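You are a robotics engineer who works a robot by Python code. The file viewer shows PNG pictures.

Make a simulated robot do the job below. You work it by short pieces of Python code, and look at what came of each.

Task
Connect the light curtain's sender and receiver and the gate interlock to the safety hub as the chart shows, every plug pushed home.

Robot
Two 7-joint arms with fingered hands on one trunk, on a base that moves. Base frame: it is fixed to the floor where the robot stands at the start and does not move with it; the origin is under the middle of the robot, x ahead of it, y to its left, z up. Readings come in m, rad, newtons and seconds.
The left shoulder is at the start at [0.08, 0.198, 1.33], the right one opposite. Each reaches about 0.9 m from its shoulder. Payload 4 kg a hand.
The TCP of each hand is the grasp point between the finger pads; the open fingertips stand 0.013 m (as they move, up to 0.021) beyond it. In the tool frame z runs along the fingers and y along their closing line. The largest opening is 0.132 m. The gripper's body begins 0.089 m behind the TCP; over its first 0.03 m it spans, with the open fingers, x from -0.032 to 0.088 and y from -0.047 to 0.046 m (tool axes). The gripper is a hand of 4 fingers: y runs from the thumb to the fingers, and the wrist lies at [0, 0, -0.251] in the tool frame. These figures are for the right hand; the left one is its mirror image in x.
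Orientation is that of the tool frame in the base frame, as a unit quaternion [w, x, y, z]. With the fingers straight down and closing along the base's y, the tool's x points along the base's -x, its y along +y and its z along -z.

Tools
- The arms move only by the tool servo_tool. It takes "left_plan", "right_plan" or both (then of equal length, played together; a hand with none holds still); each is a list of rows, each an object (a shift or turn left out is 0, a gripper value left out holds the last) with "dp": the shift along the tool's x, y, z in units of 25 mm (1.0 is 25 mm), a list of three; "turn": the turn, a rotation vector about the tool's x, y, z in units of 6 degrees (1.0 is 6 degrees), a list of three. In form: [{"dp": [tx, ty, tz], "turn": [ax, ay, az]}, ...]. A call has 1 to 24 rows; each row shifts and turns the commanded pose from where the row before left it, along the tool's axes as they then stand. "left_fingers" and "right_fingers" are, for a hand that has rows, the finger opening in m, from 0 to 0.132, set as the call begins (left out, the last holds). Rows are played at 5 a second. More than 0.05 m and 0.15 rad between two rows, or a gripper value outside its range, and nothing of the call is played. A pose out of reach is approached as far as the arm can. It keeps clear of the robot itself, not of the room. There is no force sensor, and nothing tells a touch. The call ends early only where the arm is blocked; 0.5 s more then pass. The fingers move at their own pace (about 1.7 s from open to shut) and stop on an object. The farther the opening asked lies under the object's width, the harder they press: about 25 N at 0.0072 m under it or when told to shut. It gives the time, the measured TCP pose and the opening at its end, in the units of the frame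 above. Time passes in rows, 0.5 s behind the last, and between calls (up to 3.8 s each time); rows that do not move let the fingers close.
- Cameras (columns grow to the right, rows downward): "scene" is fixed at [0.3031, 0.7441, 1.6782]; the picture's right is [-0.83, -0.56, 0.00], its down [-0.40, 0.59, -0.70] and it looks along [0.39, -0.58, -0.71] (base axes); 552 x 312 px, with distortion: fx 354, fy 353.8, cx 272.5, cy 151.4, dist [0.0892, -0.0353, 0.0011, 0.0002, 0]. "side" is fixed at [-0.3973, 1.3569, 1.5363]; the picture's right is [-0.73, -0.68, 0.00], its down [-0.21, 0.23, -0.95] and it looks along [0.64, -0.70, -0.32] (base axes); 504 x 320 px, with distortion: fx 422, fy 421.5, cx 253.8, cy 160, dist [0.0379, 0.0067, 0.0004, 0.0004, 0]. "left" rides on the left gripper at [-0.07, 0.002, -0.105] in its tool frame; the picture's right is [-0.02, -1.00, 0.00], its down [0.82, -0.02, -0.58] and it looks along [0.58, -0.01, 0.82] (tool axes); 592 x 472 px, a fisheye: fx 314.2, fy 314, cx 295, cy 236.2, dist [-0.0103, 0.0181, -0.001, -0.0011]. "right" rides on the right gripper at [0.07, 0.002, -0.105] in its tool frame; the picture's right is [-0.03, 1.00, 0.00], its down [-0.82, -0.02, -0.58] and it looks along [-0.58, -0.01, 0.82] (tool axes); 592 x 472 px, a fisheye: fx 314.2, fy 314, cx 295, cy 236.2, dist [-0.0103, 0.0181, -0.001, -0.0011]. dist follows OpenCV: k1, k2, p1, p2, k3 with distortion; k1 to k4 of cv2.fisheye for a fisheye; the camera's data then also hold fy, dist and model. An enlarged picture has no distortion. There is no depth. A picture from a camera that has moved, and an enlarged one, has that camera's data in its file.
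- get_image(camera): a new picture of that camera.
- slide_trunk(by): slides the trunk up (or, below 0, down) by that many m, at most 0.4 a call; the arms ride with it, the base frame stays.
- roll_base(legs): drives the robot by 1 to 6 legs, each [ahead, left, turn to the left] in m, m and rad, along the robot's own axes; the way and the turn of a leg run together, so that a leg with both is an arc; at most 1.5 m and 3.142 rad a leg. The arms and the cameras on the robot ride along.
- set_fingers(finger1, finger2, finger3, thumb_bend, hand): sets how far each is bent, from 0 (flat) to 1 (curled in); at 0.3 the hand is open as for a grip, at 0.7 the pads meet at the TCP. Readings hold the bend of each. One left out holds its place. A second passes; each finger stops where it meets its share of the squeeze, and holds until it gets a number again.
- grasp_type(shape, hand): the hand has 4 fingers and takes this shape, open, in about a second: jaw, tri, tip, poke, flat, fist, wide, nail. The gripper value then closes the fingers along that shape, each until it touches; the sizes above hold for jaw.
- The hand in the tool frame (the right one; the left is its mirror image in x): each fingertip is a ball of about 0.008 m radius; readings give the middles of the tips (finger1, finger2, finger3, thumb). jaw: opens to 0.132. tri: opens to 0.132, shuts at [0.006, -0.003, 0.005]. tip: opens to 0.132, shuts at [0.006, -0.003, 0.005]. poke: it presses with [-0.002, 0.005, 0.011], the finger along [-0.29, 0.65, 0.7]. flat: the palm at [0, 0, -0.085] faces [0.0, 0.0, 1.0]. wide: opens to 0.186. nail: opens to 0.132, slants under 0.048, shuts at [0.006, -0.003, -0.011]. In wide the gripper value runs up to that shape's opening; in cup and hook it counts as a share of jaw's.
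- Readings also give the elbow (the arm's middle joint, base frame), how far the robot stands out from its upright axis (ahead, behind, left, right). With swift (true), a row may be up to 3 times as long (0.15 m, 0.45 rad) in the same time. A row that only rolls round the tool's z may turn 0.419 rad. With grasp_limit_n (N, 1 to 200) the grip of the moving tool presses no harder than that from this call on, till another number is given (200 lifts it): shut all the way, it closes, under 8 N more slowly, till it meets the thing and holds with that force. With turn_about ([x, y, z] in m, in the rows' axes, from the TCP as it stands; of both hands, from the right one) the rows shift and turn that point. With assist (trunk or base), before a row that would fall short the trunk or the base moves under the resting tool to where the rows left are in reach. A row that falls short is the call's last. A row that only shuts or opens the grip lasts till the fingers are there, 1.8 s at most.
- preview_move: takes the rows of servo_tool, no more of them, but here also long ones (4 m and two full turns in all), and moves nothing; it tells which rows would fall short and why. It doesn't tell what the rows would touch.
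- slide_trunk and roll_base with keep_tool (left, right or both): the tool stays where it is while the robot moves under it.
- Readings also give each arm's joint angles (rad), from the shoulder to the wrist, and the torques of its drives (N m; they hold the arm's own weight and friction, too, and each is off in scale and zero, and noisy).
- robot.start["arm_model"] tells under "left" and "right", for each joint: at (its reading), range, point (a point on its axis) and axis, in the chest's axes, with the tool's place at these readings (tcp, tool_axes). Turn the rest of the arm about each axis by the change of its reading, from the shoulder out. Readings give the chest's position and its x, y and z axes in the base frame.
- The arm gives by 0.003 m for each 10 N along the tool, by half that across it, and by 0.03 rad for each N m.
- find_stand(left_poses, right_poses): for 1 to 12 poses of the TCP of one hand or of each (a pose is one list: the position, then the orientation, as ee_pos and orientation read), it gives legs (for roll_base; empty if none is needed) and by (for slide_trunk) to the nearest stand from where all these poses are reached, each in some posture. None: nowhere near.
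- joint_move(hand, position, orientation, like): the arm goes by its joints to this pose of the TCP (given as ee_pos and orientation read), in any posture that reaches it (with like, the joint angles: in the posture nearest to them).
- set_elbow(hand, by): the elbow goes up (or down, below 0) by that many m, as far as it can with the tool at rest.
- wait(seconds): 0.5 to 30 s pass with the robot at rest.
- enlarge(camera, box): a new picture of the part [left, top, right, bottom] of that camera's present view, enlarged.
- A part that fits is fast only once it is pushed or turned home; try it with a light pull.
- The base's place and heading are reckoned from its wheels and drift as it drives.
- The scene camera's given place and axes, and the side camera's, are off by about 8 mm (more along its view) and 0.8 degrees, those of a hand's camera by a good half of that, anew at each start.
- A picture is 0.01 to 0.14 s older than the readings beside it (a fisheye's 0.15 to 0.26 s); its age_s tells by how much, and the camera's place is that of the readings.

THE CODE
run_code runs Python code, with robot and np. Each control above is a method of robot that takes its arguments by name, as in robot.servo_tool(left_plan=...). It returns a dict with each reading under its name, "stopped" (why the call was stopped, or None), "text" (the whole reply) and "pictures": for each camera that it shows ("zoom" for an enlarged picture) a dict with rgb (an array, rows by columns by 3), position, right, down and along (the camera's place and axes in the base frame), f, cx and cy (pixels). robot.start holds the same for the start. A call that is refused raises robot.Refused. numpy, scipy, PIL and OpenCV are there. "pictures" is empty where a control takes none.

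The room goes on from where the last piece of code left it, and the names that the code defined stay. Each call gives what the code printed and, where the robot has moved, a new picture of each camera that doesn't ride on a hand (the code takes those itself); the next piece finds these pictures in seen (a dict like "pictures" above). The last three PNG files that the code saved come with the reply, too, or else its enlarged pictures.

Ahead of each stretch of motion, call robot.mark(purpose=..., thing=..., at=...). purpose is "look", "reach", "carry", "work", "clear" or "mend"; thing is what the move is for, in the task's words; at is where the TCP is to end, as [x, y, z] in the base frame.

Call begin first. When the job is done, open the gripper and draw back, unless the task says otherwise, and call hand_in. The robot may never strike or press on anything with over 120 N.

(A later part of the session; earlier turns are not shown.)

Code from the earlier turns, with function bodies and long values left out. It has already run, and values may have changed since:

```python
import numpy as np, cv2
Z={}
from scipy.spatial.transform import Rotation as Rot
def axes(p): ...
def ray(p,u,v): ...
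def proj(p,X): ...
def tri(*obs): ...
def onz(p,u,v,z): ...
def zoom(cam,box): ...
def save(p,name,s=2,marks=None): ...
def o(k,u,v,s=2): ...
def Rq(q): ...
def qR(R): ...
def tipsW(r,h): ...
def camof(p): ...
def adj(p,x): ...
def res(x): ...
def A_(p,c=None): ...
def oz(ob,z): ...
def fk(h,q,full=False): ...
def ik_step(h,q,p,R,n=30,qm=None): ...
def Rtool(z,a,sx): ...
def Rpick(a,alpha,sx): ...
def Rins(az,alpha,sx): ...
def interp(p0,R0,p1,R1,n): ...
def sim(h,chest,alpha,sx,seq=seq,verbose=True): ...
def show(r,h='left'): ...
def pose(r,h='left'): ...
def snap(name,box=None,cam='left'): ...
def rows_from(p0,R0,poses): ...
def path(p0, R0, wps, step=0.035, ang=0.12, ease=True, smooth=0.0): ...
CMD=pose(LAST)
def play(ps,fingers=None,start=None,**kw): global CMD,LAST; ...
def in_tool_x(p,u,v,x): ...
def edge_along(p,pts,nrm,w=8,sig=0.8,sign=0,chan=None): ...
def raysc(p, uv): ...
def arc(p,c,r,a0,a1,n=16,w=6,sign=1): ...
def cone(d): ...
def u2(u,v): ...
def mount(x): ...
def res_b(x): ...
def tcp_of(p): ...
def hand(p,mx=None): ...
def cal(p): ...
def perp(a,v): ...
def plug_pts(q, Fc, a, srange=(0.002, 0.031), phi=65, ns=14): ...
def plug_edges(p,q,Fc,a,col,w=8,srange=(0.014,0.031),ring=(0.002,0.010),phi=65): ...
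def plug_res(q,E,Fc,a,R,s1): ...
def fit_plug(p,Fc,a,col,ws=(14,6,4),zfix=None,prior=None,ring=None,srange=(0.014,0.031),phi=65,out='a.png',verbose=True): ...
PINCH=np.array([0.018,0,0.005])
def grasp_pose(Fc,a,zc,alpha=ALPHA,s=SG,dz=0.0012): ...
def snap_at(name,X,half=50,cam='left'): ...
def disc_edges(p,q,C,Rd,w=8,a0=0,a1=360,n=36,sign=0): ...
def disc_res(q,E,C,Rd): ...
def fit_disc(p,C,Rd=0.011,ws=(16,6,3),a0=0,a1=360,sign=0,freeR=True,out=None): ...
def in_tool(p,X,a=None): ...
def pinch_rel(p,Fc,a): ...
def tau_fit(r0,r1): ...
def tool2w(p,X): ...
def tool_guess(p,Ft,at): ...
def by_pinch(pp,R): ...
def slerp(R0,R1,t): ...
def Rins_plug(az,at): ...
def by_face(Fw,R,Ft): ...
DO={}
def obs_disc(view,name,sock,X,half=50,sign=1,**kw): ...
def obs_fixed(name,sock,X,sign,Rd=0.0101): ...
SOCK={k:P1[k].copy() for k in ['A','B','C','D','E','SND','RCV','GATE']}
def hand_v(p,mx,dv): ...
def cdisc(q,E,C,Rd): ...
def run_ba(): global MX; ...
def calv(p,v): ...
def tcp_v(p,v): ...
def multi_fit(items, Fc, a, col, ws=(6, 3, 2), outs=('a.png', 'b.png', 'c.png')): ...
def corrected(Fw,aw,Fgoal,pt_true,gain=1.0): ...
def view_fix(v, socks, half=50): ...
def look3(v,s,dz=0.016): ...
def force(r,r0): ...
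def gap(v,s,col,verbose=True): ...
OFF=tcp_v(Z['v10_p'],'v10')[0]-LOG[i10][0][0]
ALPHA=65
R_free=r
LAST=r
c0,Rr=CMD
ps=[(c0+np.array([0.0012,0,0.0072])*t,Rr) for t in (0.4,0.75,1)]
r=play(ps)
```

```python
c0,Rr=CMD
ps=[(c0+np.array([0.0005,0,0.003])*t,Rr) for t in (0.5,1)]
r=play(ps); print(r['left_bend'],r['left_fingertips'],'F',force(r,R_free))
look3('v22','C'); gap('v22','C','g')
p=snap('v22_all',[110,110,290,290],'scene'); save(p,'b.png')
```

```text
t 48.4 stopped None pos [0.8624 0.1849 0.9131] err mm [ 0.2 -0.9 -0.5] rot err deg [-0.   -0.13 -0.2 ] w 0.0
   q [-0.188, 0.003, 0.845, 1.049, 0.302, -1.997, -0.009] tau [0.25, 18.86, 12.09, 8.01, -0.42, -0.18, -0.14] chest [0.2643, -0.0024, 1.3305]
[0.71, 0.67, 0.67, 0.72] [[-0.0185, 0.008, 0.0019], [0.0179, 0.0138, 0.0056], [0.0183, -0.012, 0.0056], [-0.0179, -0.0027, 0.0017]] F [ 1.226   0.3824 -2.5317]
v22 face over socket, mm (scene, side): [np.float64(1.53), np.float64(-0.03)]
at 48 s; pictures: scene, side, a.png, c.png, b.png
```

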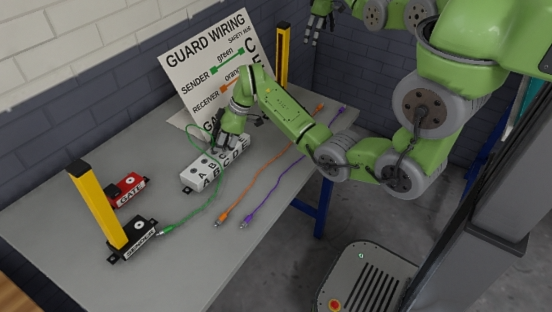

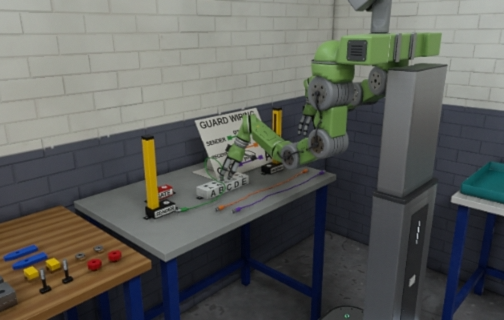

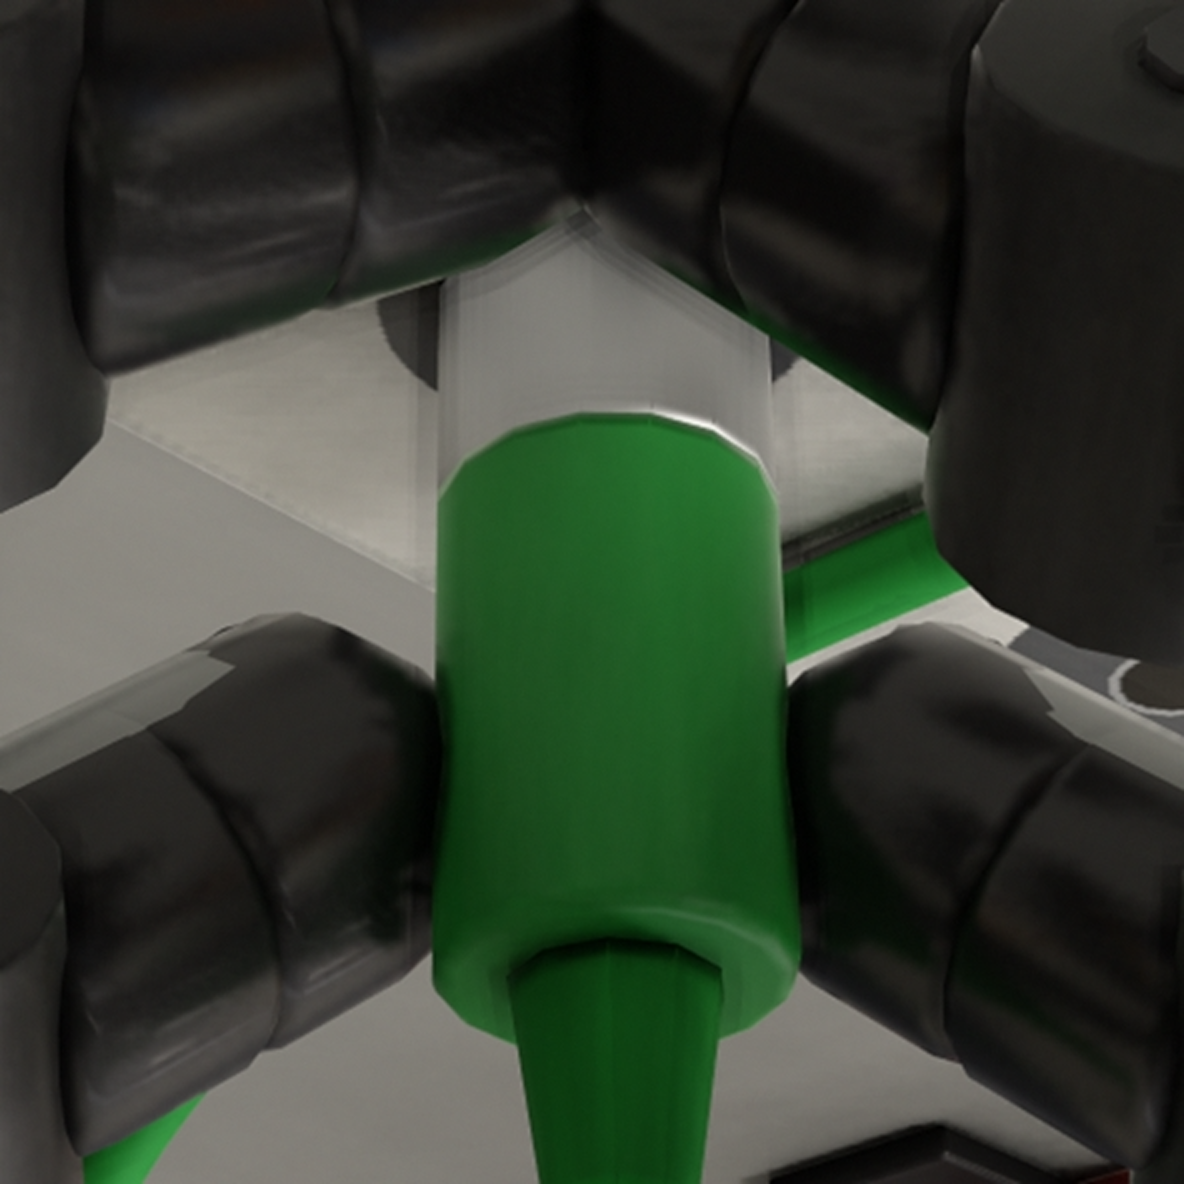

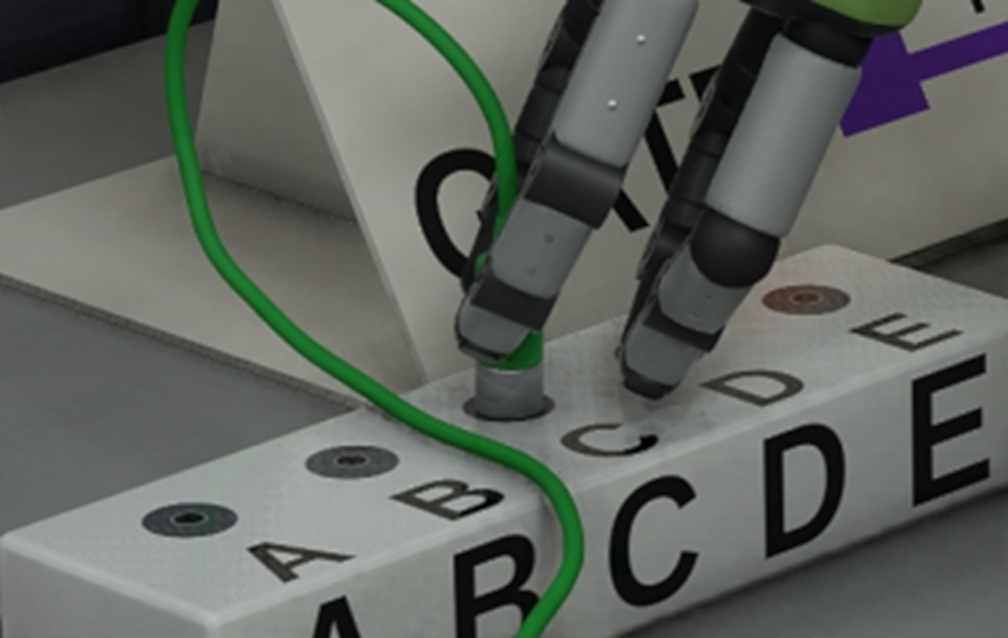

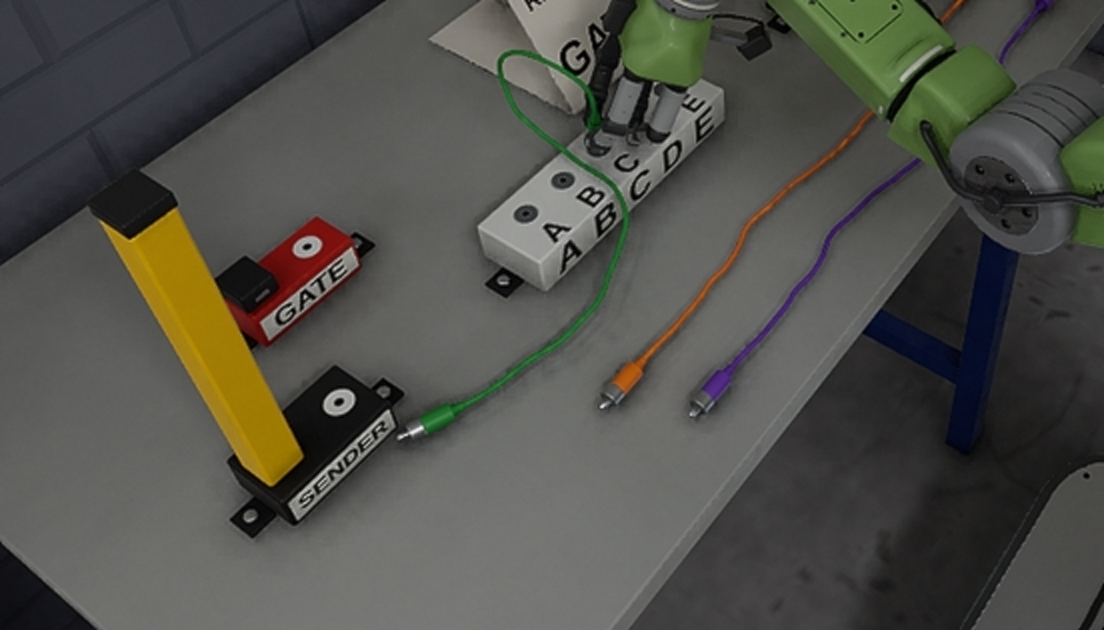

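```python
ZP=0.8575
p=snap_at('gL_sc',[0.80,0.46,ZP],25,'scene'); q=cal(p)
t0=onz(cal(Z['v22_all']),*u2(398,440),ZP); b0=onz(cal(Z['v22_all']),*u2(458,410),ZP); a=(t0-b0)/np.linalg.norm(t0-b0); print(t0,b0,a)
FgL,agL,_=fit_plug(p,t0-0.0095*a,a,'g',ws=(6,3,2),zfix=ZP,out='a.png')
print(np.degrees(np.arctan2(agL[1],agL[0])))
def grasp_pose(Fc,a,alpha=None,s=0.0295,zp=0.8600):
    a=np.array([a[0],a[1],0.]);a/=np.linalg.norm(a); R=Rpick(a,alpha or ALPHA,-1)
    pp=np.array([Fc[0],Fc[1],zp])-s*a
    return pp-R@PINCH,R
# rough hand model: spheres (tool frame) for clearance checks
def hand_spheres(op=0.03):
    yt=op/2+0.008; S_=[]
    for x in (-0.018,0.018):
        for sg in (1,-1):
            chain=np.array([[x,sg*yt,0.005],[x,sg*(yt+0.0155),-0.009],[x,sg*(0.0465+0.5*(yt-0.028)),-0.043],[x,sg*0.028,-0.088]]); rr=[0.0095,0.0105,0.0115,0.012]
            for i in range(3):
                for t in np.linspace(0,1,4): S_.append(np.r_[chain[i]+(chain[i+1]-chain[i])*t,rr[i]+(rr[i+1]-rr[i])*t])
    for x in (-0.017,0.017):
        for y in (-0.03,0,0.03):
            for z in (-0.104,-0.12): S_.append([x,y,z,0.018])
    for z in (-0.15,-0.18): S_.append([0,0,z,0.036])
    for z in (-0.215,-0.25): S_.append([0,0,z,0.055])
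    S_+=[[0.038,0,-0.108,0.012],[0.038,0,-0.128,0.012],[-0.072,0.003,-0.108,0.02],[-0.05,0,-0.118,0.012]]
    return np.array(S_)
BOX={'table':([0.606,-0.30,0.8],[1.212,0.695,0.850]),'hub':([0.831,0.072,0.85],[0.899,0.321,0.890]),
'snd':([0.832,0.476,0.85],[0.893,0.575,0.885]),'sndpost':([0.849,0.541,0.85],[0.885,0.572,1.156]),'sndlug':([0.851,0.452,0.85],[0.875,0.476,0.859]),
'rcv':([0.836,-0.183,0.85],[0.896,-0.083,0.885]),'rcvpost':([0.851,-0.181,0.85],[0.886,-0.150,1.156]),
'gate':([0.972,0.386,0.85],[1.017,0.487,0.890]),'gatehead':([0.972,0.454,0.85],[1.012,0.487,0.915]),
'chart0':([0.953,-0.285,0.85],[1.15,0.148,0.90]),'chart1':([0.98,-0.285,0.9],[1.15,0.148,0.96]),'chart2':([1.015,-0.285,0.96],[1.15,0.148,1.12])}
PLUGGED={'C'}
def clear(ps,op=0.03,skip=()):
    HS=hand_spheres(op); B=dict(BOX)
    for s in PLUGGED: B['plug'+s]=(SOCK[s]+[-0.0075,-0.0075,0],SOCK[s]+[0.0075,0.0075,0.05])
    out={}
    for k,(lo,hi) in B.items():
        if k in skip: continue
        best=(9,0,0)
        for i,(p_,R_) in enumerate(ps):
            X=p_+HS[:,:3]@R_.T; d=np.linalg.norm(np.maximum(np.maximum(np.array(lo)-X,X-np.array(hi)),0),axis=1)-HS[:,3]
            if d.min()<best[0]: best=(d.min(),i,int(d.argmin()))
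        if best[0]<0.03: out[k]=(round(best[0]*1e3,1),best[1],HS[best[2],:3].round(3).tolist())
    return out
def track(ps,q=None):
    q=np.array(LAST['left_joint angles']) if q is None else q; ch=np.array(LAST['chest position']); worst=0
    for p_,R_ in ps:
        q,e=ik_step('left',q,p_-ch,R_,10); worst=max(worst,e)
    pts=fk('left',q,True)[2]+ch
    return q,round(worst,3),pts[3].round(2),pts[5].round(2)
pg,Rg=grasp_pose(FgL,agL); print(pg,clear([(pg,Rg)]))
qq=None; cur=CMD
plan=[('gL',(pg,Rg)),('SND',by_pinch(SOCK['SND']+[0,0,0.03],Rins(45,ALPHA,-1))),
('oR',grasp_pose([0.735,-0.247,0],[0,-1,0])),('RCV',by_pinch(SOCK['RCV']+[0,0,0.03],Rins(-20,ALPHA,-1))),
('oL',grasp_pose([0.719,0.371,0],[0,1,0])),('E',by_pinch(SOCK['E']+[0,0,0.03],Rins(45,ALPHA,-1))),
('pR',grasp_pose([0.662,-0.28,0],[0,-1,0])),('A',by_pinch(SOCK['A']+[0,0,0.03],Rins(20,ALPHA,-1))),
('pL',grasp_pose([0.659,0.338,0],[0,1,0])),('GATE',by_pinch(SOCK['GATE']+[0,0,0.03],Rins(45,ALPHA,-1)))]
for nm,g in plan:
    qq,w,el,wr=track(interp(*cur,*g,15),qq); cur=g; print(nm,qq.round(2),w,el,wr,clear([g]))
```

```text
[0.8237 0.4868 0.8575] [0.8059 0.4433 0.8575] [0.3794 0.9252 0.    ]
plug face [0.8218 0.478  0.8575] axis [0.3724 0.9281 0.    ] rms mm 0.134
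68.13498613651775
[0.812  0.4534 0.8784] {'table': (np.float64(0.5), 0, [0.018, 0.023, 0.005]), 'hub': (np.float64(25.2), 0, [0.017, -0.03, -0.104]), 'snd': (np.float64(11.8), 0, [-0.018, -0.023, 0.005]), 'sndlug': (np.float64(11.8), 0, [0.018, -0.023, 0.005])}
gL [ 0.12 -0.23  0.84  0.86 -0.78 -1.27 -2.92] 0.0 [0.43 0.21 1.05] [0.73 0.24 0.98] {'table': (np.float64(0.5), 0, [0.018, 0.023, 0.005]), 'hub': (np.float64(25.2), 0, [0.017, -0.03, -0.104]), 'snd': (np.float64(11.8), 0, [-0.018, -0.023, 0.005]), 'sndlug': (np.float64(11.8), 0, [0.018, -0.023, 0.005])}
SND [ 0.46  0.11  0.9   0.79  0.36 -1.66 -0.74] 0.0 [0.5  0.27 1.11] [0.78 0.41 1.14] {'snd': (np.float64(6.8), 0, [-0.018, -0.023, 0.005]), 'sndpost': (np.float64(15.0), 0, [0.018, -0.033, -0.004])}
oR [-0.45 -0.01  0.75  0.68  1.52 -1.3   0.42] 0.0 [0.47 0.14 1.06] [0.73 0.01 0.98] {'table': (np.float64(0.5), 0, [0.018, 0.023, 0.005])}
RCV [-0.56  0.18  0.69  1.    0.44 -1.73 -0.83] 0.0 [0.49 0.1  1.08] [ 0.75 -0.06  1.14] {'rcv': (np.float64(7.3), 0, [-0.018, 0.023, 0.005]), 'rcvpost': (np.float64(0.8), 0, [0.018, 0.038, -0.009])}
oL [-0.21 -0.26  0.92  0.79 -0.39 -2.11 -2.22] 0.0 [0.43 0.18 1.06] [0.72 0.12 0.98] {'table': (np.float64(0.5), 0, [0.018, 0.023, 0.005])}
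E [-0.38  0.06  1.03  0.69  0.23 -1.95  0.18] 0.0 [0.5  0.13 1.12] [0.79 0.02 1.15] {'hub': (np.float64(5.8), 0, [-0.018, -0.023, 0.005])}
pR [-0.61 -0.21  0.8   0.89  1.42 -1.16  0.51] 0.0 [0.41 0.15 1.05] [ 0.66 -0.03  0.98] {'table': (np.float64(0.5), 0, [0.018, 0.023, 0.005])}
A [ 0.12 -0.13  0.9   1.17  0.48 -1.83 -0.78] 0.0 [0.46 0.21 1.07] [0.76 0.25 1.15] {'hub': (np.float64(5.8), 0, [-0.018, 0.023, 0.005]), 'plugC': (np.float64(25.5), 0, [-0.018, 0.042, -0.032])}
pL [-0.34 -0.49  1.03  0.9  -0.24 -2.3  -2.04] 0.0 [0.38 0.18 1.06] [0.66 0.08 0.98] {'table': (np.float64(0.5), 0, [0.018, 0.023, 0.005])}
GATE [ 0.23  0.7   0.37  0.58  0.21 -1.53 -0.54] 0.0 [0.61 0.26 1.16] [0.91 0.33 1.15] {'gate': (np.float64(9.6), 0, [-0.018, 0.023, 0.005]), 'gatehead': (np.float64(13.9), 0, [0.018, -0.033, -0.004])}
at 48 s; pictures: a.png
```

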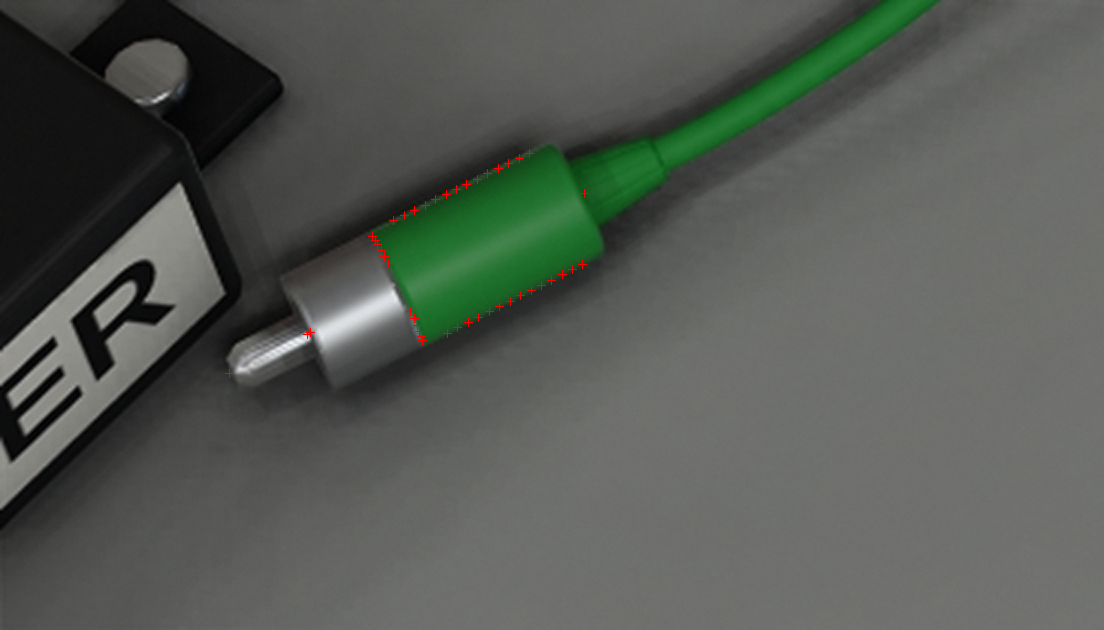

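```python
def pinch_of(c): return c[0]+c[1]@PINCH
def go(wps,fingers=None,lead=0,step=0.035,ang=0.135,op=0.03,skip=(),dry=False,**kw):
    ps=[CMD]*lead+path(*CMD,wps,step=step,ang=ang)
    print('rows',len(ps),'clear',clear([(p_+OFF,R_) for p_,R_ in ps],op,skip))
    chunks=[ps[i:i+24] for i in range(0,len(ps),24)]
    if len(ps)<=24: pv=robot.preview_move(left_plan=rows_from(*CMD,ps))
    else: pv=robot.preview_move(left_plan=rows_from(*CMD,ps[::-1][::2][::-1]))
    ok='every row is in reach' in pv['text']
    if not ok or dry: print(pv['text']); return ps
    for i,c in enumerate(chunks):
        r=play(c,fingers=fingers if i==0 else None,**kw)
        if r['stopped']: break
    print('   ',r['left_bend'],r['left_fingertips']); return r
R0=CMD[1]; pp0=pinch_of(CMD)
wps=[by_pinch(pp0+[-0.016,-0.016,0.028],R0),by_pinch([0.815,0.22,0.985],slerp(R0,Rg,0.3)),by_pinch([0.795,0.37,0.955],slerp(R0,Rg,0.82)),(pg+[0,0,0.03]-OFF,Rg)]
ps=go(wps,fingers=0.03,lead=1,dry=True,skip=('plugC',))
```

```text
rows 25 clear {'hub': (np.float64(4.3), 0, [-0.018, 0.023, 0.005]), 'snd': (np.float64(24.9), 24, [0.018, -0.023, 0.005]), 'sndlug': (np.float64(28.1), 24, [0.018, -0.023, 0.005])}
every row is in reach
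left fingertips at the last pose, as now bent (base frame): [[0.808, 0.466, 0.923], [0.799, 0.457, 0.889], [0.823, 0.448, 0.889], [0.818, 0.462, 0.923]]
at 48 s; pictures: scene, side
```

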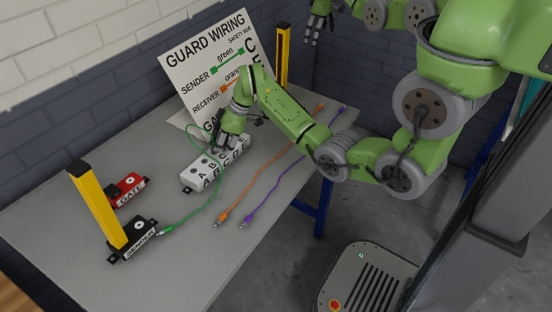

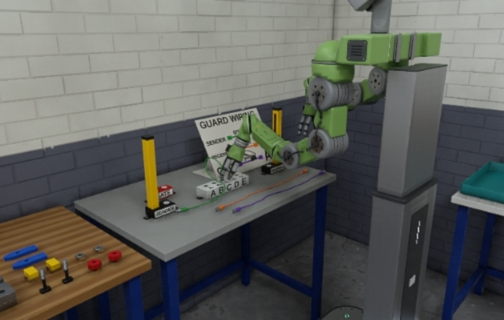

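```python
robot.mark(purpose='clear',thing='green plug in hub socket C',at=wps[0][0].tolist())
ps=[CMD]+interp(*CMD,*wps[0],3)
r=play(ps,fingers=0.03); print(r['left_fingertips'])
p=snap_at('c_after_sc',SOCK['C']+[0,0,0.02],30,'scene'); p=snap_at('c_after_si',SOCK['C']+[0,0,0.02],25,'side'); gap('c_after','C','g'); save(p,'c.png')
robot.mark(purpose='reach',thing='green lead, left plug',at=pg.tolist())
r=go(wps[1:],ang=0.14)
p=snap('w1_full'); save(p,'b.png')
p=snap_at('w1_plug',FgL-0.015*agL,60)
F2,a2,E2=fit_plug(p,FgL,agL,'g',ws=(30,10,4),zfix=ZP,ring=(0.002,0.01))
```

```text
t 50.7 stopped None pos [0.8468 0.1702 0.9433] err mm [0.6 0.4 1.7] rot err deg [ 0.06 -0.34 -0.11] w 0.0304
   q [-0.23, -0.052, 0.939, 1.087, 0.356, -2.122, 0.072] tau [0.54, 17.73, 10.69, 6.97, -0.28, -0.1, -0.11] chest [0.2643, -0.0034, 1.3317]
[[-0.0179, 0.0226, 0.0049], [0.0181, 0.0236, 0.0054], [0.0176, -0.0229, 0.0056], [-0.0179, -0.0232, 0.0054]]
c_after face over socket, mm (scene, side): [np.float64(0.39), np.float64(0.18)]
rows 22 clear {'snd': (np.float64(24.9), 21, [0.018, -0.023, 0.005]), 'sndlug': (np.float64(28.1), 21, [0.018, -0.023, 0.005]), 'plugC': (np.float64(12.5), 1, [0.018, 0.023, 0.005])}
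t 55.5 stopped None pos [0.8114 0.4554 0.9053] err mm [ 0.2  0.5 -0.8] rot err deg [-0.01 -0.04  0.08] w 0.0306
   q [0.126, -0.234, 0.798, 1.025, -0.703, -1.326, -3.011] tau [0.16, 13.02, 10.71, 7.45, -0.82, -0.11, -0.19] chest [0.2634, -0.0022, 1.3296]
    [0.61, 0.61, 0.61, 0.6] [[-0.0179, 0.0226, 0.0049], [0.0181, 0.0236, 0.0054], [0.0176, -0.0229, 0.0056], [-0.0179, -0.0232, 0.0054]]
plug face [0.8207 0.4782 0.8575] axis [0.3727 0.928  0.0001] rms mm 0.033
at 55 s; pictures: scene, side, c.png, b.png, a.png
```

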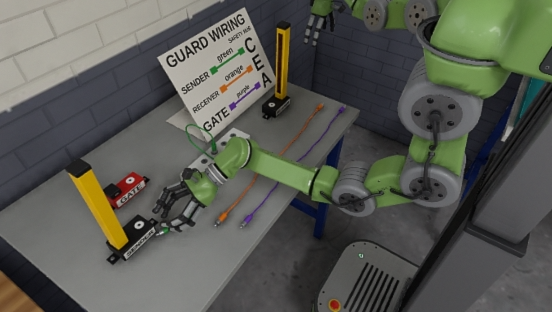

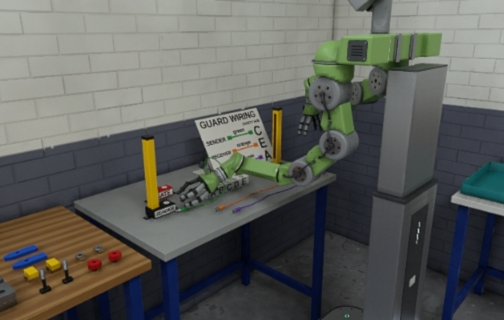

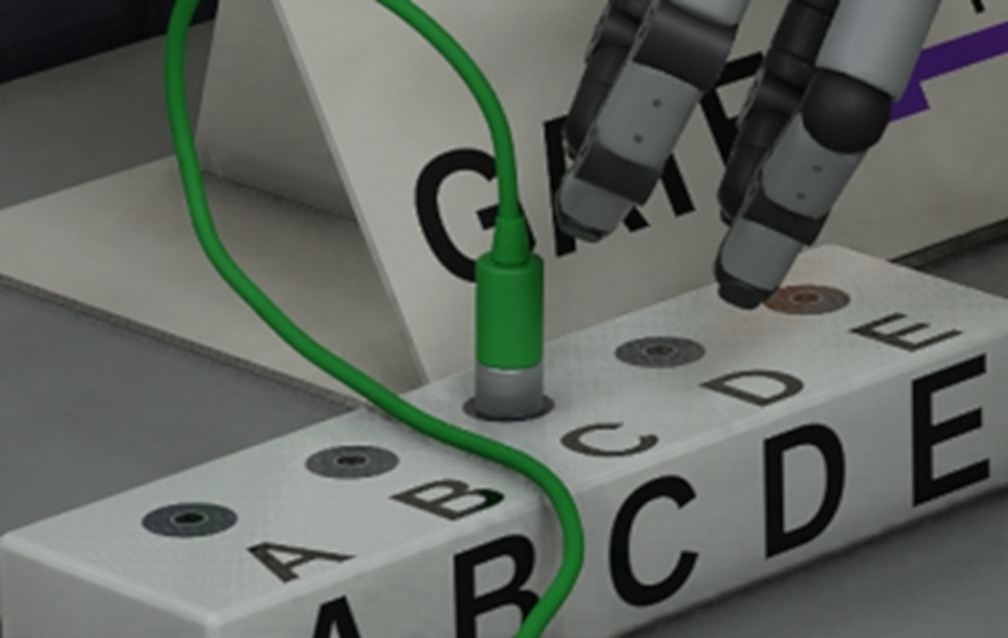

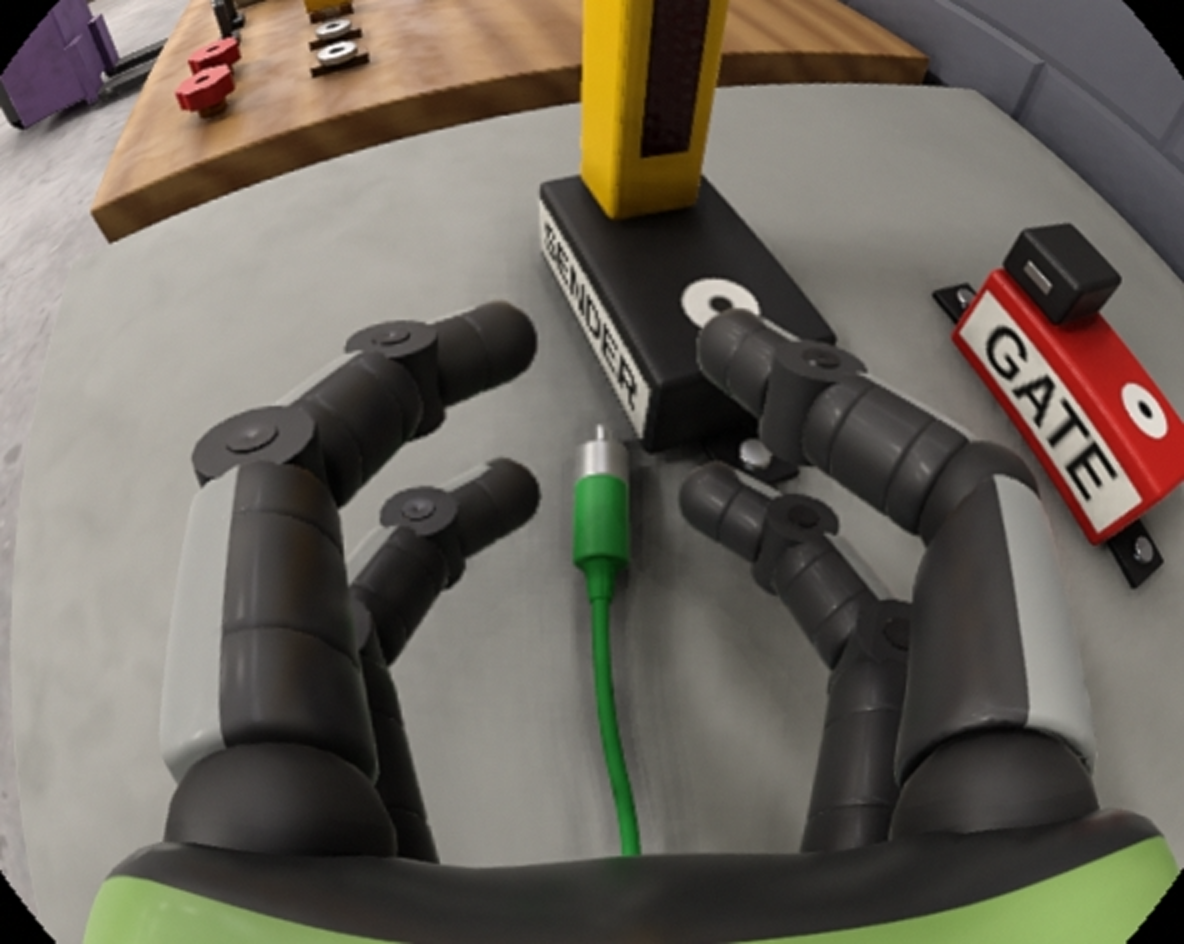

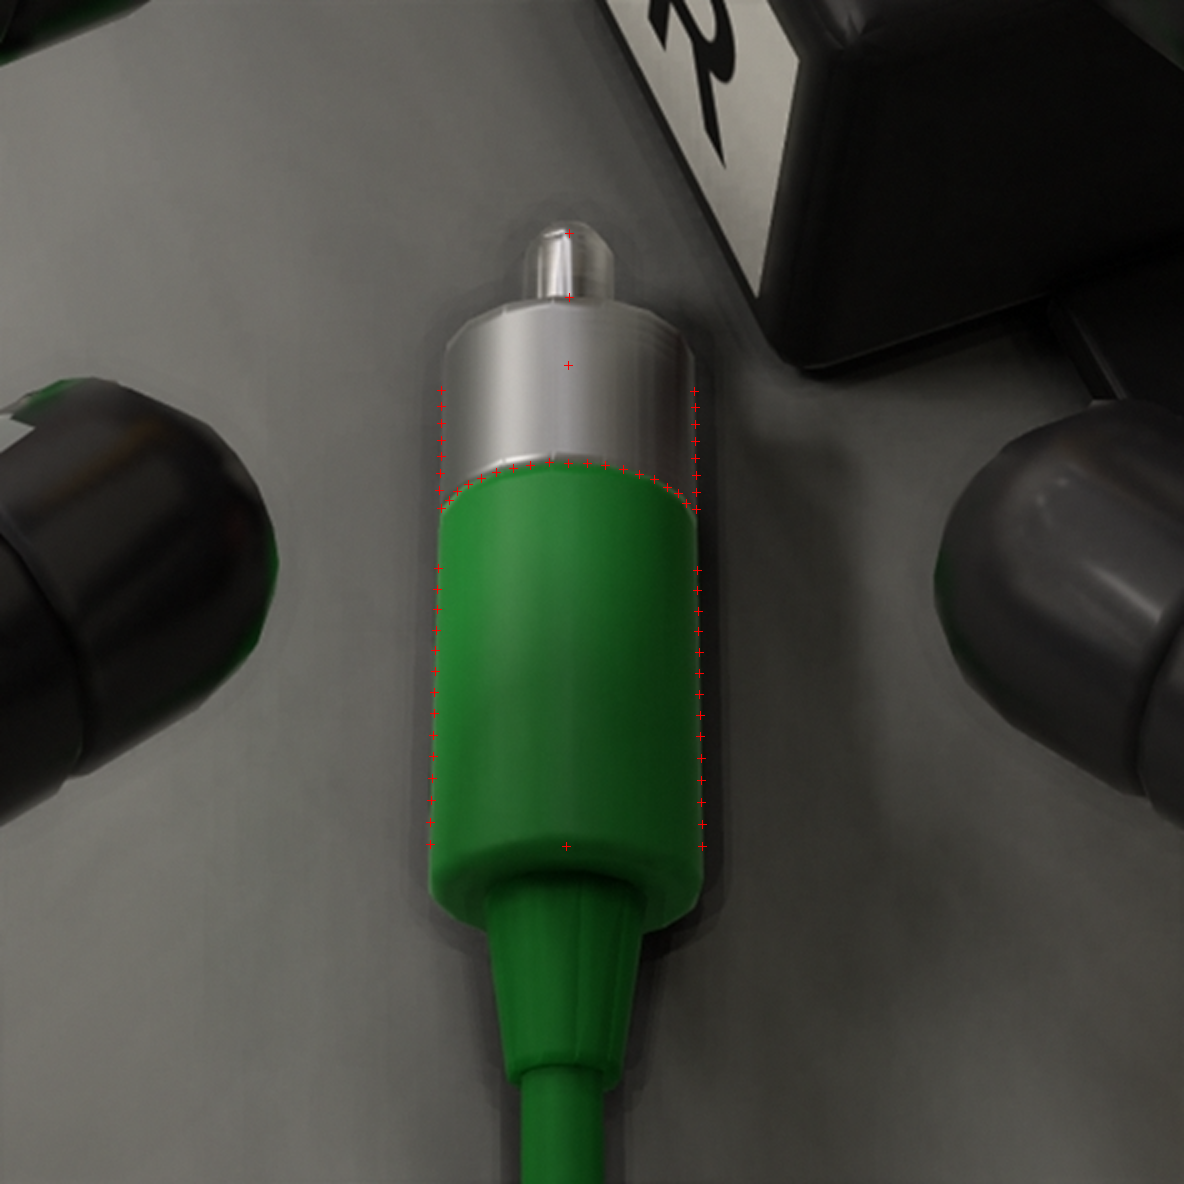

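```python
view_fix('w1',{'SND':dict(a0=-15,a1=175),'GATE':{}})
run_ba()
def fit_lying(p,v,Fc,a,col,out='a.png',ws=(12,5,3)):
    p2=dict(p); q=calv(p,v)
    global cal
    old=cal; cal=lambda _:q
    try: return fit_plug(p,Fc,a,col,ws=ws,zfix=ZP,ring=(0.002,0.01),out=out)[:2]
    finally: cal=old
F2,a2=fit_lying(Z['w1_plug'],'w1',F2,a2,'g',out=None)
pt,Rt=tcp_v(Z['w1_plug'],'w1'); OFF=pt-CMD[0]; print('OFF',OFF)
pg,Rg=grasp_pose(F2,a2,zp=0.8602,s=0.030)
Rerr=Rt@CMD[1].T; print(np.degrees(Rot.from_matrix(Rerr).as_rotvec()))
ps=go([(pg-OFF,Rg)],step=0.009,dry=True)
```

```text
disc [0.8642 0.4975 0.8853] R mm 11.182 rms mm 0.021
disc [0.9948 0.4133 0.8905] R mm 11.176 rms mm 0.033
view w1 [ 1.5713  0.4922 -1.066 ] [-0.0269 -0.148   0.0549] cost 14.8
cost 62.1 1114 mount [3.8234 4.2852 0.5084] [-0.0082  0.1192  0.0588] sd [0.2267 0.2432 0.306 ] [0.0838 0.0707 0.0658]
spacing 0.04585288675125498 R {'hub': np.float64(10.01), 'RCV': np.float64(11.13), 'SND': np.float64(11.13), 'GATE': np.float64(11.18)}
  A [0.8748 0.2884 0.8905]
  B [0.875  0.2425 0.8905]
  C [0.8753 0.1967 0.8905]
  D [0.8755 0.1508 0.8905]
  E [0.8757 0.105  0.8905]
  SND [0.8644 0.4978 0.8854]
  RCV [ 0.867  -0.1048  0.8854]
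  GATE [0.9954 0.4142 0.8901]
  v10 [-0.6875 -0.806  -0.6349] [ 0.0116  0.0304 -0.0235]
  v2 [-0.8374  0.4728  0.6795] [ 0.0121 -0.0006 -0.0004]
  v3 [0.7296 0.0232 0.661 ] [ 0.0052 -0.0112  0.0278]
  v8 [ 0.4212  0.1661 -0.8175] [-0.0065 -0.0239 -0.0118]
  v9 [-0.6701 -0.2674 -0.6134] [0.0271 0.075  0.0109]
  w1 [ 0.6168  1.0188 -0.736 ] [-0.0067 -0.0013  0.0025]
[ 0.0049 -0.0108 -0.0086 -0.0091  0.0092 -0.0021] [-0.0091  0.0072  0.006  -0.0049 -0.0075  0.0051] [0.0943 0.1878 0.08  ] [0.0495 0.1178 0.1   ]
plug face [0.8212 0.4788 0.8575] axis [0.3726 0.928  0.0001] rms mm 0.049
OFF [ 0.0006 -0.001   0.0004]
[ 0.0422 -0.1522  0.1734]
rows 5 clear {'table': (np.float64(0.7), 4, [0.018, 0.023, 0.005]), 'hub': (np.float64(26.0), 4, [0.017, -0.03, -0.104]), 'snd': (np.float64(11.5), 4, [-0.018, -0.023, 0.005]), 'sndlug': (np.float64(12.4), 4, [0.018, -0.023, 0.005])}
every row is in reach
left fingertips at the last pose, as now bent (base frame): [[0.794, 0.474, 0.894], [0.789, 0.46, 0.861], [0.831, 0.443, 0.861], [0.837, 0.457, 0.894]]
at 55 s; pictures: scene, side, 231_zoom.png, 233_zoom.png
```

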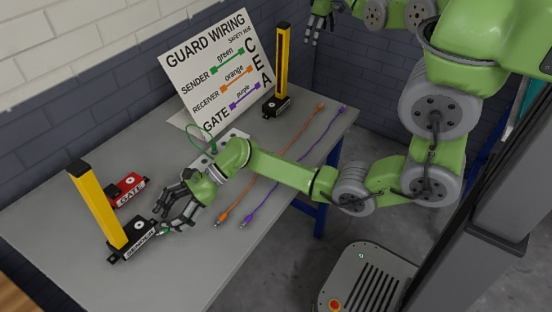

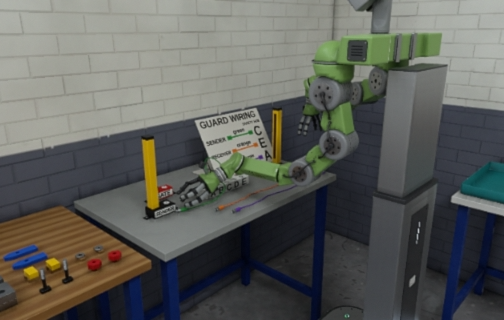

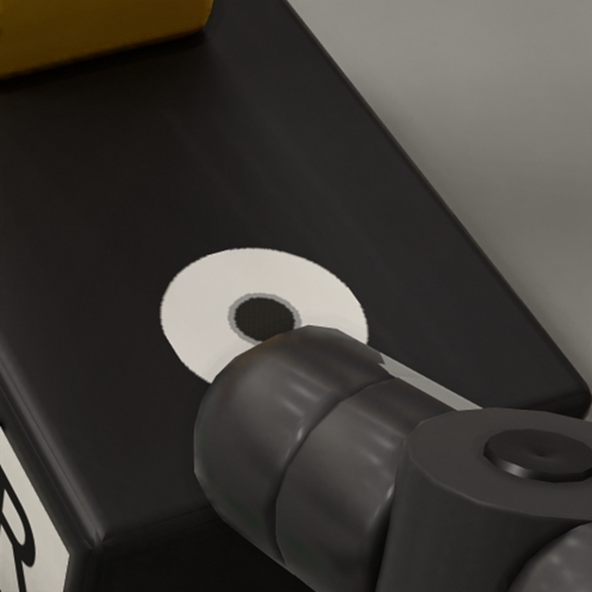

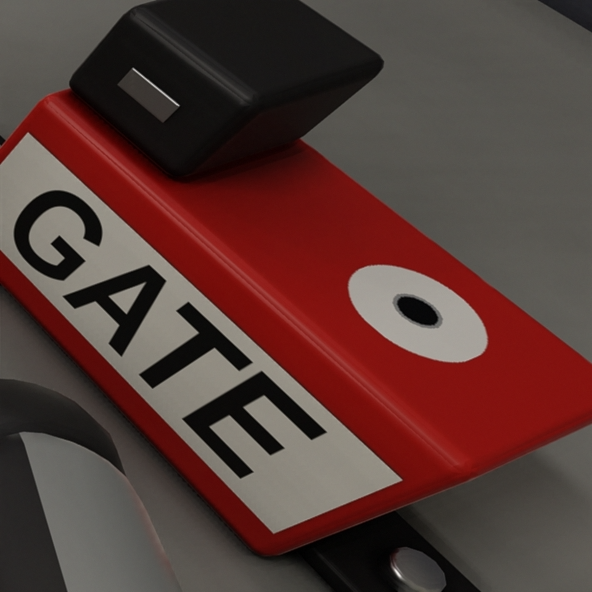

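```python
R_free=LAST
r=play(ps); print('F',force(r,R_free))
def grab_check(v,Fc,a,col):
    p=snap_at(v+'_plug',Fc-0.02*a,70)
    F_,a_,_=fit_plug(p,Fc,a,col,ws=(20,8,4),ring=(0.002,0.01)); return pinch_rel(p,F_,a_)
Ft,at=grab_check('w2',F2,a2,'g')
```

```text
t 56.7 stopped None pos [0.8116 0.4543 0.8798] err mm [ 1.  -0.5  1.6] rot err deg [ 0.03 -0.21  0.19] w 0.0306
   q [0.124, -0.195, 0.737, 0.972, -0.752, -1.283, -2.948] tau [0.4, 13.8, 10.06, 7.35, -0.86, -0.07, -0.14] chest [0.2636, -0.0021, 1.3296]
F [-0.8595 -1.2893  0.5847]
plug face [0.8204 0.4793 0.854 ] axis [0.3669 0.9285 0.0579] rms mm 0.051
in tool: face [0.0113 0.0007 0.0347] axis [-0.4724  0.0013  0.8814] theta 28.2 | pinch s mm 29.4 off y -0.6 off n -8.2 [ 0.8814 -0.      0.4724]
at 57 s; pictures: scene, side, a.png
```

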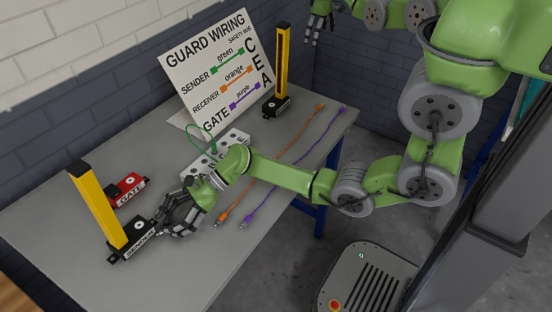

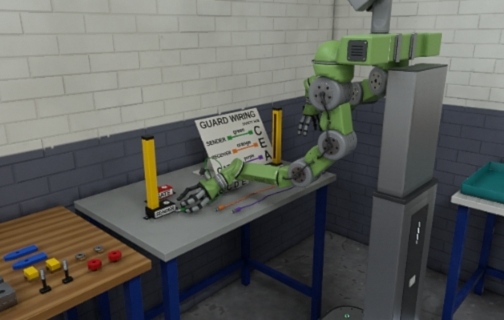

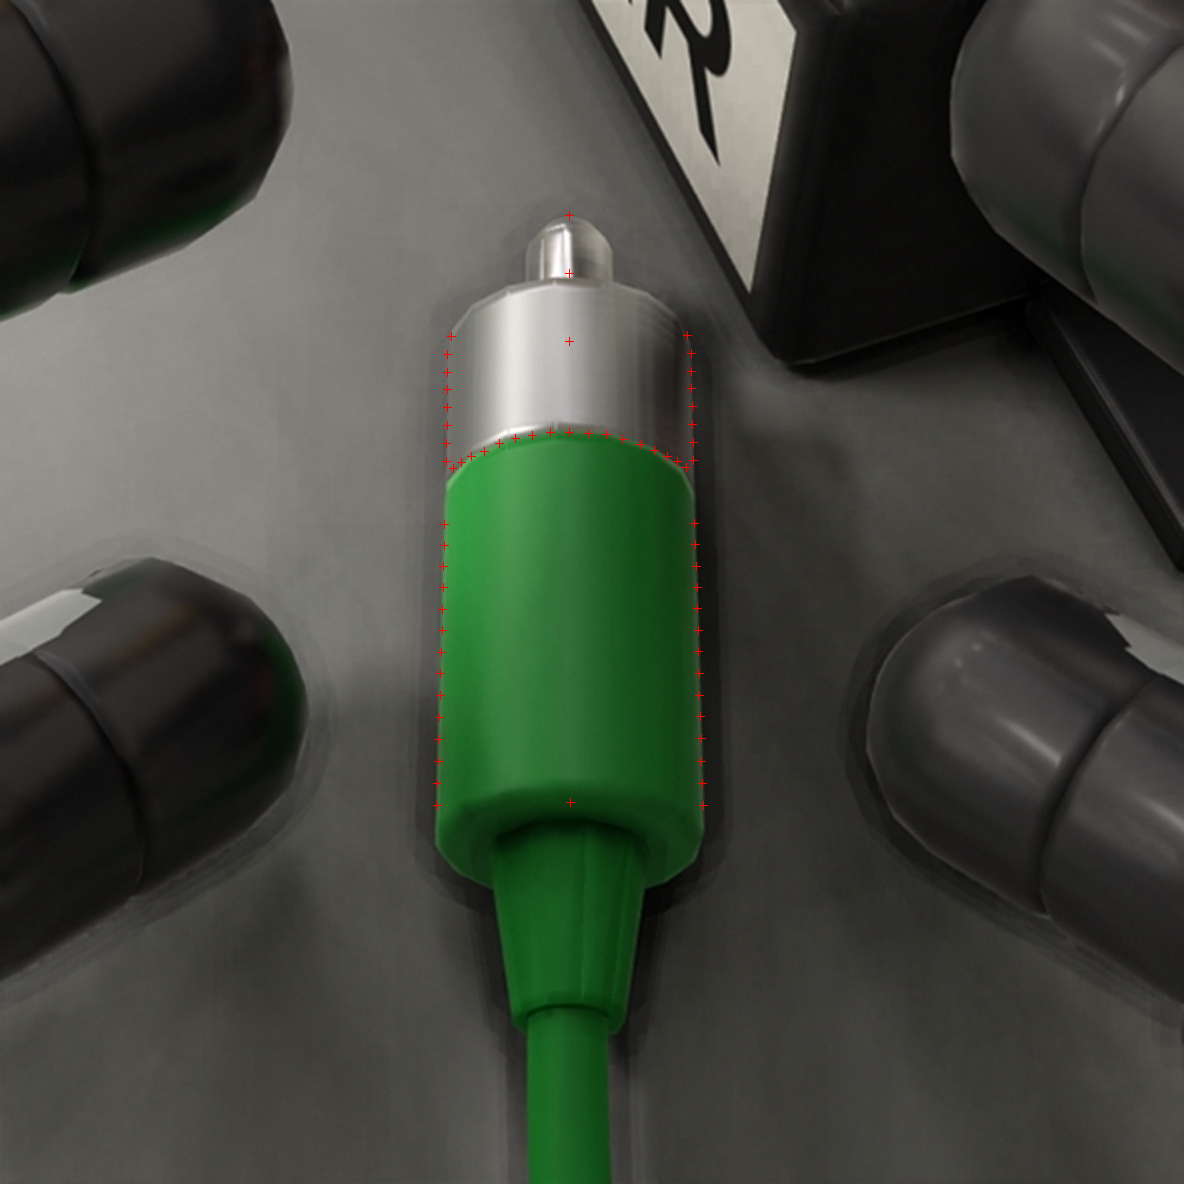

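```python
view_fix('w2',{'GATE':{}})
pt,Rt=tcp_v(Z['w2_plug'],'w2'); print('pinch',pt+Rt@PINCH,'pic',tcp_of(Z['w2_plug'])[0],'true',pt)
def reff(p,v,Fc,a,col):
    q=calv(p,v); F_,a_=fit_lying(p,v,Fc,a,col,out=None); E=plug_edges(p,q,F_,a_,col,3,(0.014,0.031),None)
    print('R eff',[round(1e3*(np.median(plug_res(q,{k:E[k]},F_,a_,0,0))),3) for k in ('s+','s-')]); return F_,a_
reff(Z['w1_plug'],'w1',F2,a2,'g'); F3,a3=reff(Z['w2_plug'],'w2',F2,a2,'g')
p=snap_at('w2_si',F3,20,'side'); save(p,'b.png')
p=snap_at('w2_sc',F3,30,'scene'); save(p,'c.png',marks=proj(cal(p),pt+np.array(LAST['left_fingertips'])@Rt.T))
```

```text
disc [0.9946 0.4112 0.8901] R mm 11.358 rms mm 0.253
view w2 [1.1677 2.8937 0.0061] [0.0162 0.0596 0.0433] cost 64.2
pinch [0.8112 0.4543 0.8605] pic [0.8111 0.4542 0.8789] true [0.8123 0.4571 0.8789]
plug face [0.8212 0.4788 0.8575] axis [0.3726 0.928  0.0001] rms mm 0.049
R eff [np.float64(7.446), np.float64(7.436)]
plug face [0.8207 0.4802 0.856 ] axis [0.3708 0.9287 0.0002] rms mm 0.156
R eff [np.float64(7.349), np.float64(7.276)]
at 57 s; pictures: b.png, c.png
```

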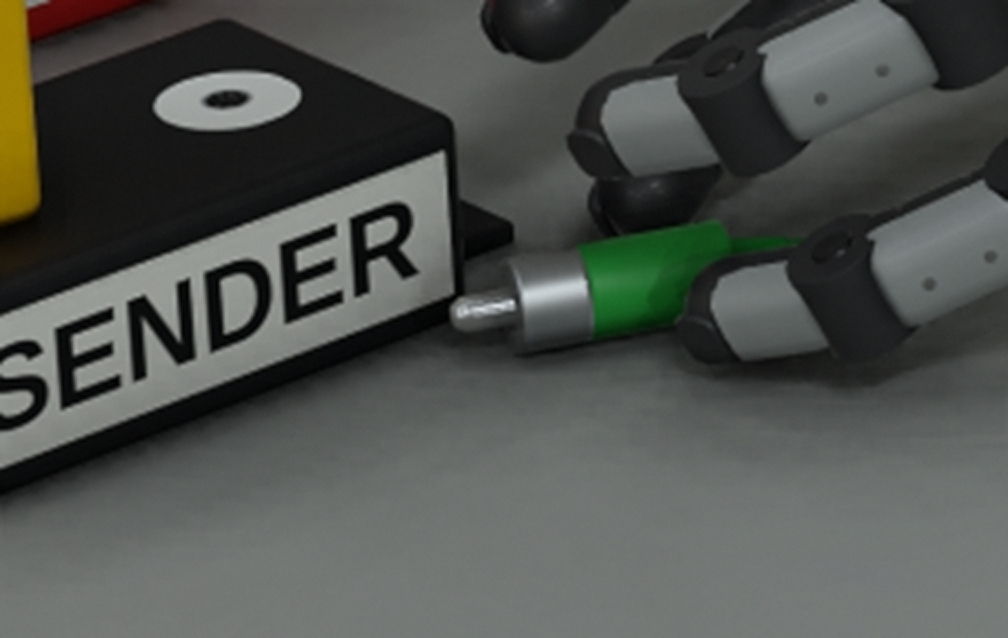

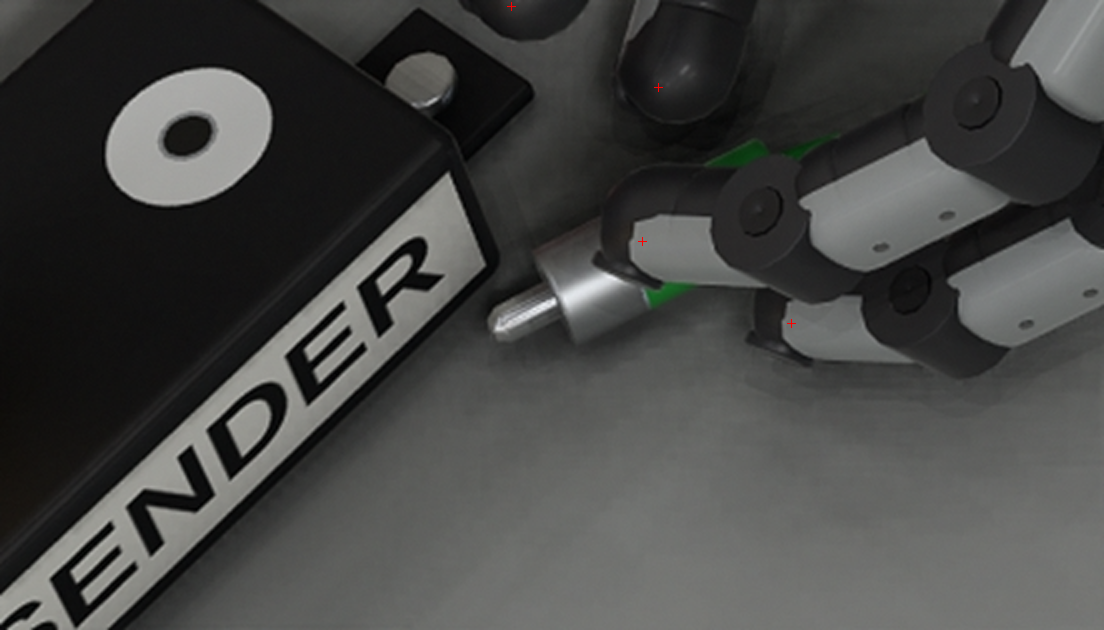

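```python
del DO[('w2','GATE')]
R_free=LAST
r=play([(CMD[0]+[0,0,-0.0018],CMD[1])]); print('F',force(r,R_free))
if force(r,R_free)[2]<2.5:
    r=robot.set_fingers(finger2=0.72,finger3=0.72,hand='left'); LAST=r; print(r['t'],r['left_ee_pos'],r['left_bend'],r['left_fingertips'],'F',force(r,R_free))
BOXP=[235,160,385,310]
p=snap('w3_plug',BOXP); save(p,'a.png')
```

```text
t 57.3 stopped None pos [0.8118 0.4546 0.878 ] err mm [ 1.2 -0.2  1.6] rot err deg [-0.04 -0.18  0.01] w 0.0306
   q [0.127, -0.195, 0.733, 0.969, -0.756, -1.278, -2.944] tau [0.5, 14.56, 10.16, 7.3, -0.92, -0.1, -0.16] chest [0.2636, -0.0021, 1.3296]
F [-0.2197 -0.4477 -0.1399]
58.1 [0.8117, 0.4545, 0.8782] [0.61, 0.67, 0.67, 0.6] [[-0.0179, 0.0226, 0.0049], [0.018, 0.0133, 0.0058], [0.0175, -0.0133, 0.0064], [-0.0179, -0.0232, 0.0054]] F [ 0.9417  0.9788 -0.2814]
at 58 s; pictures: scene, side, a.png
```

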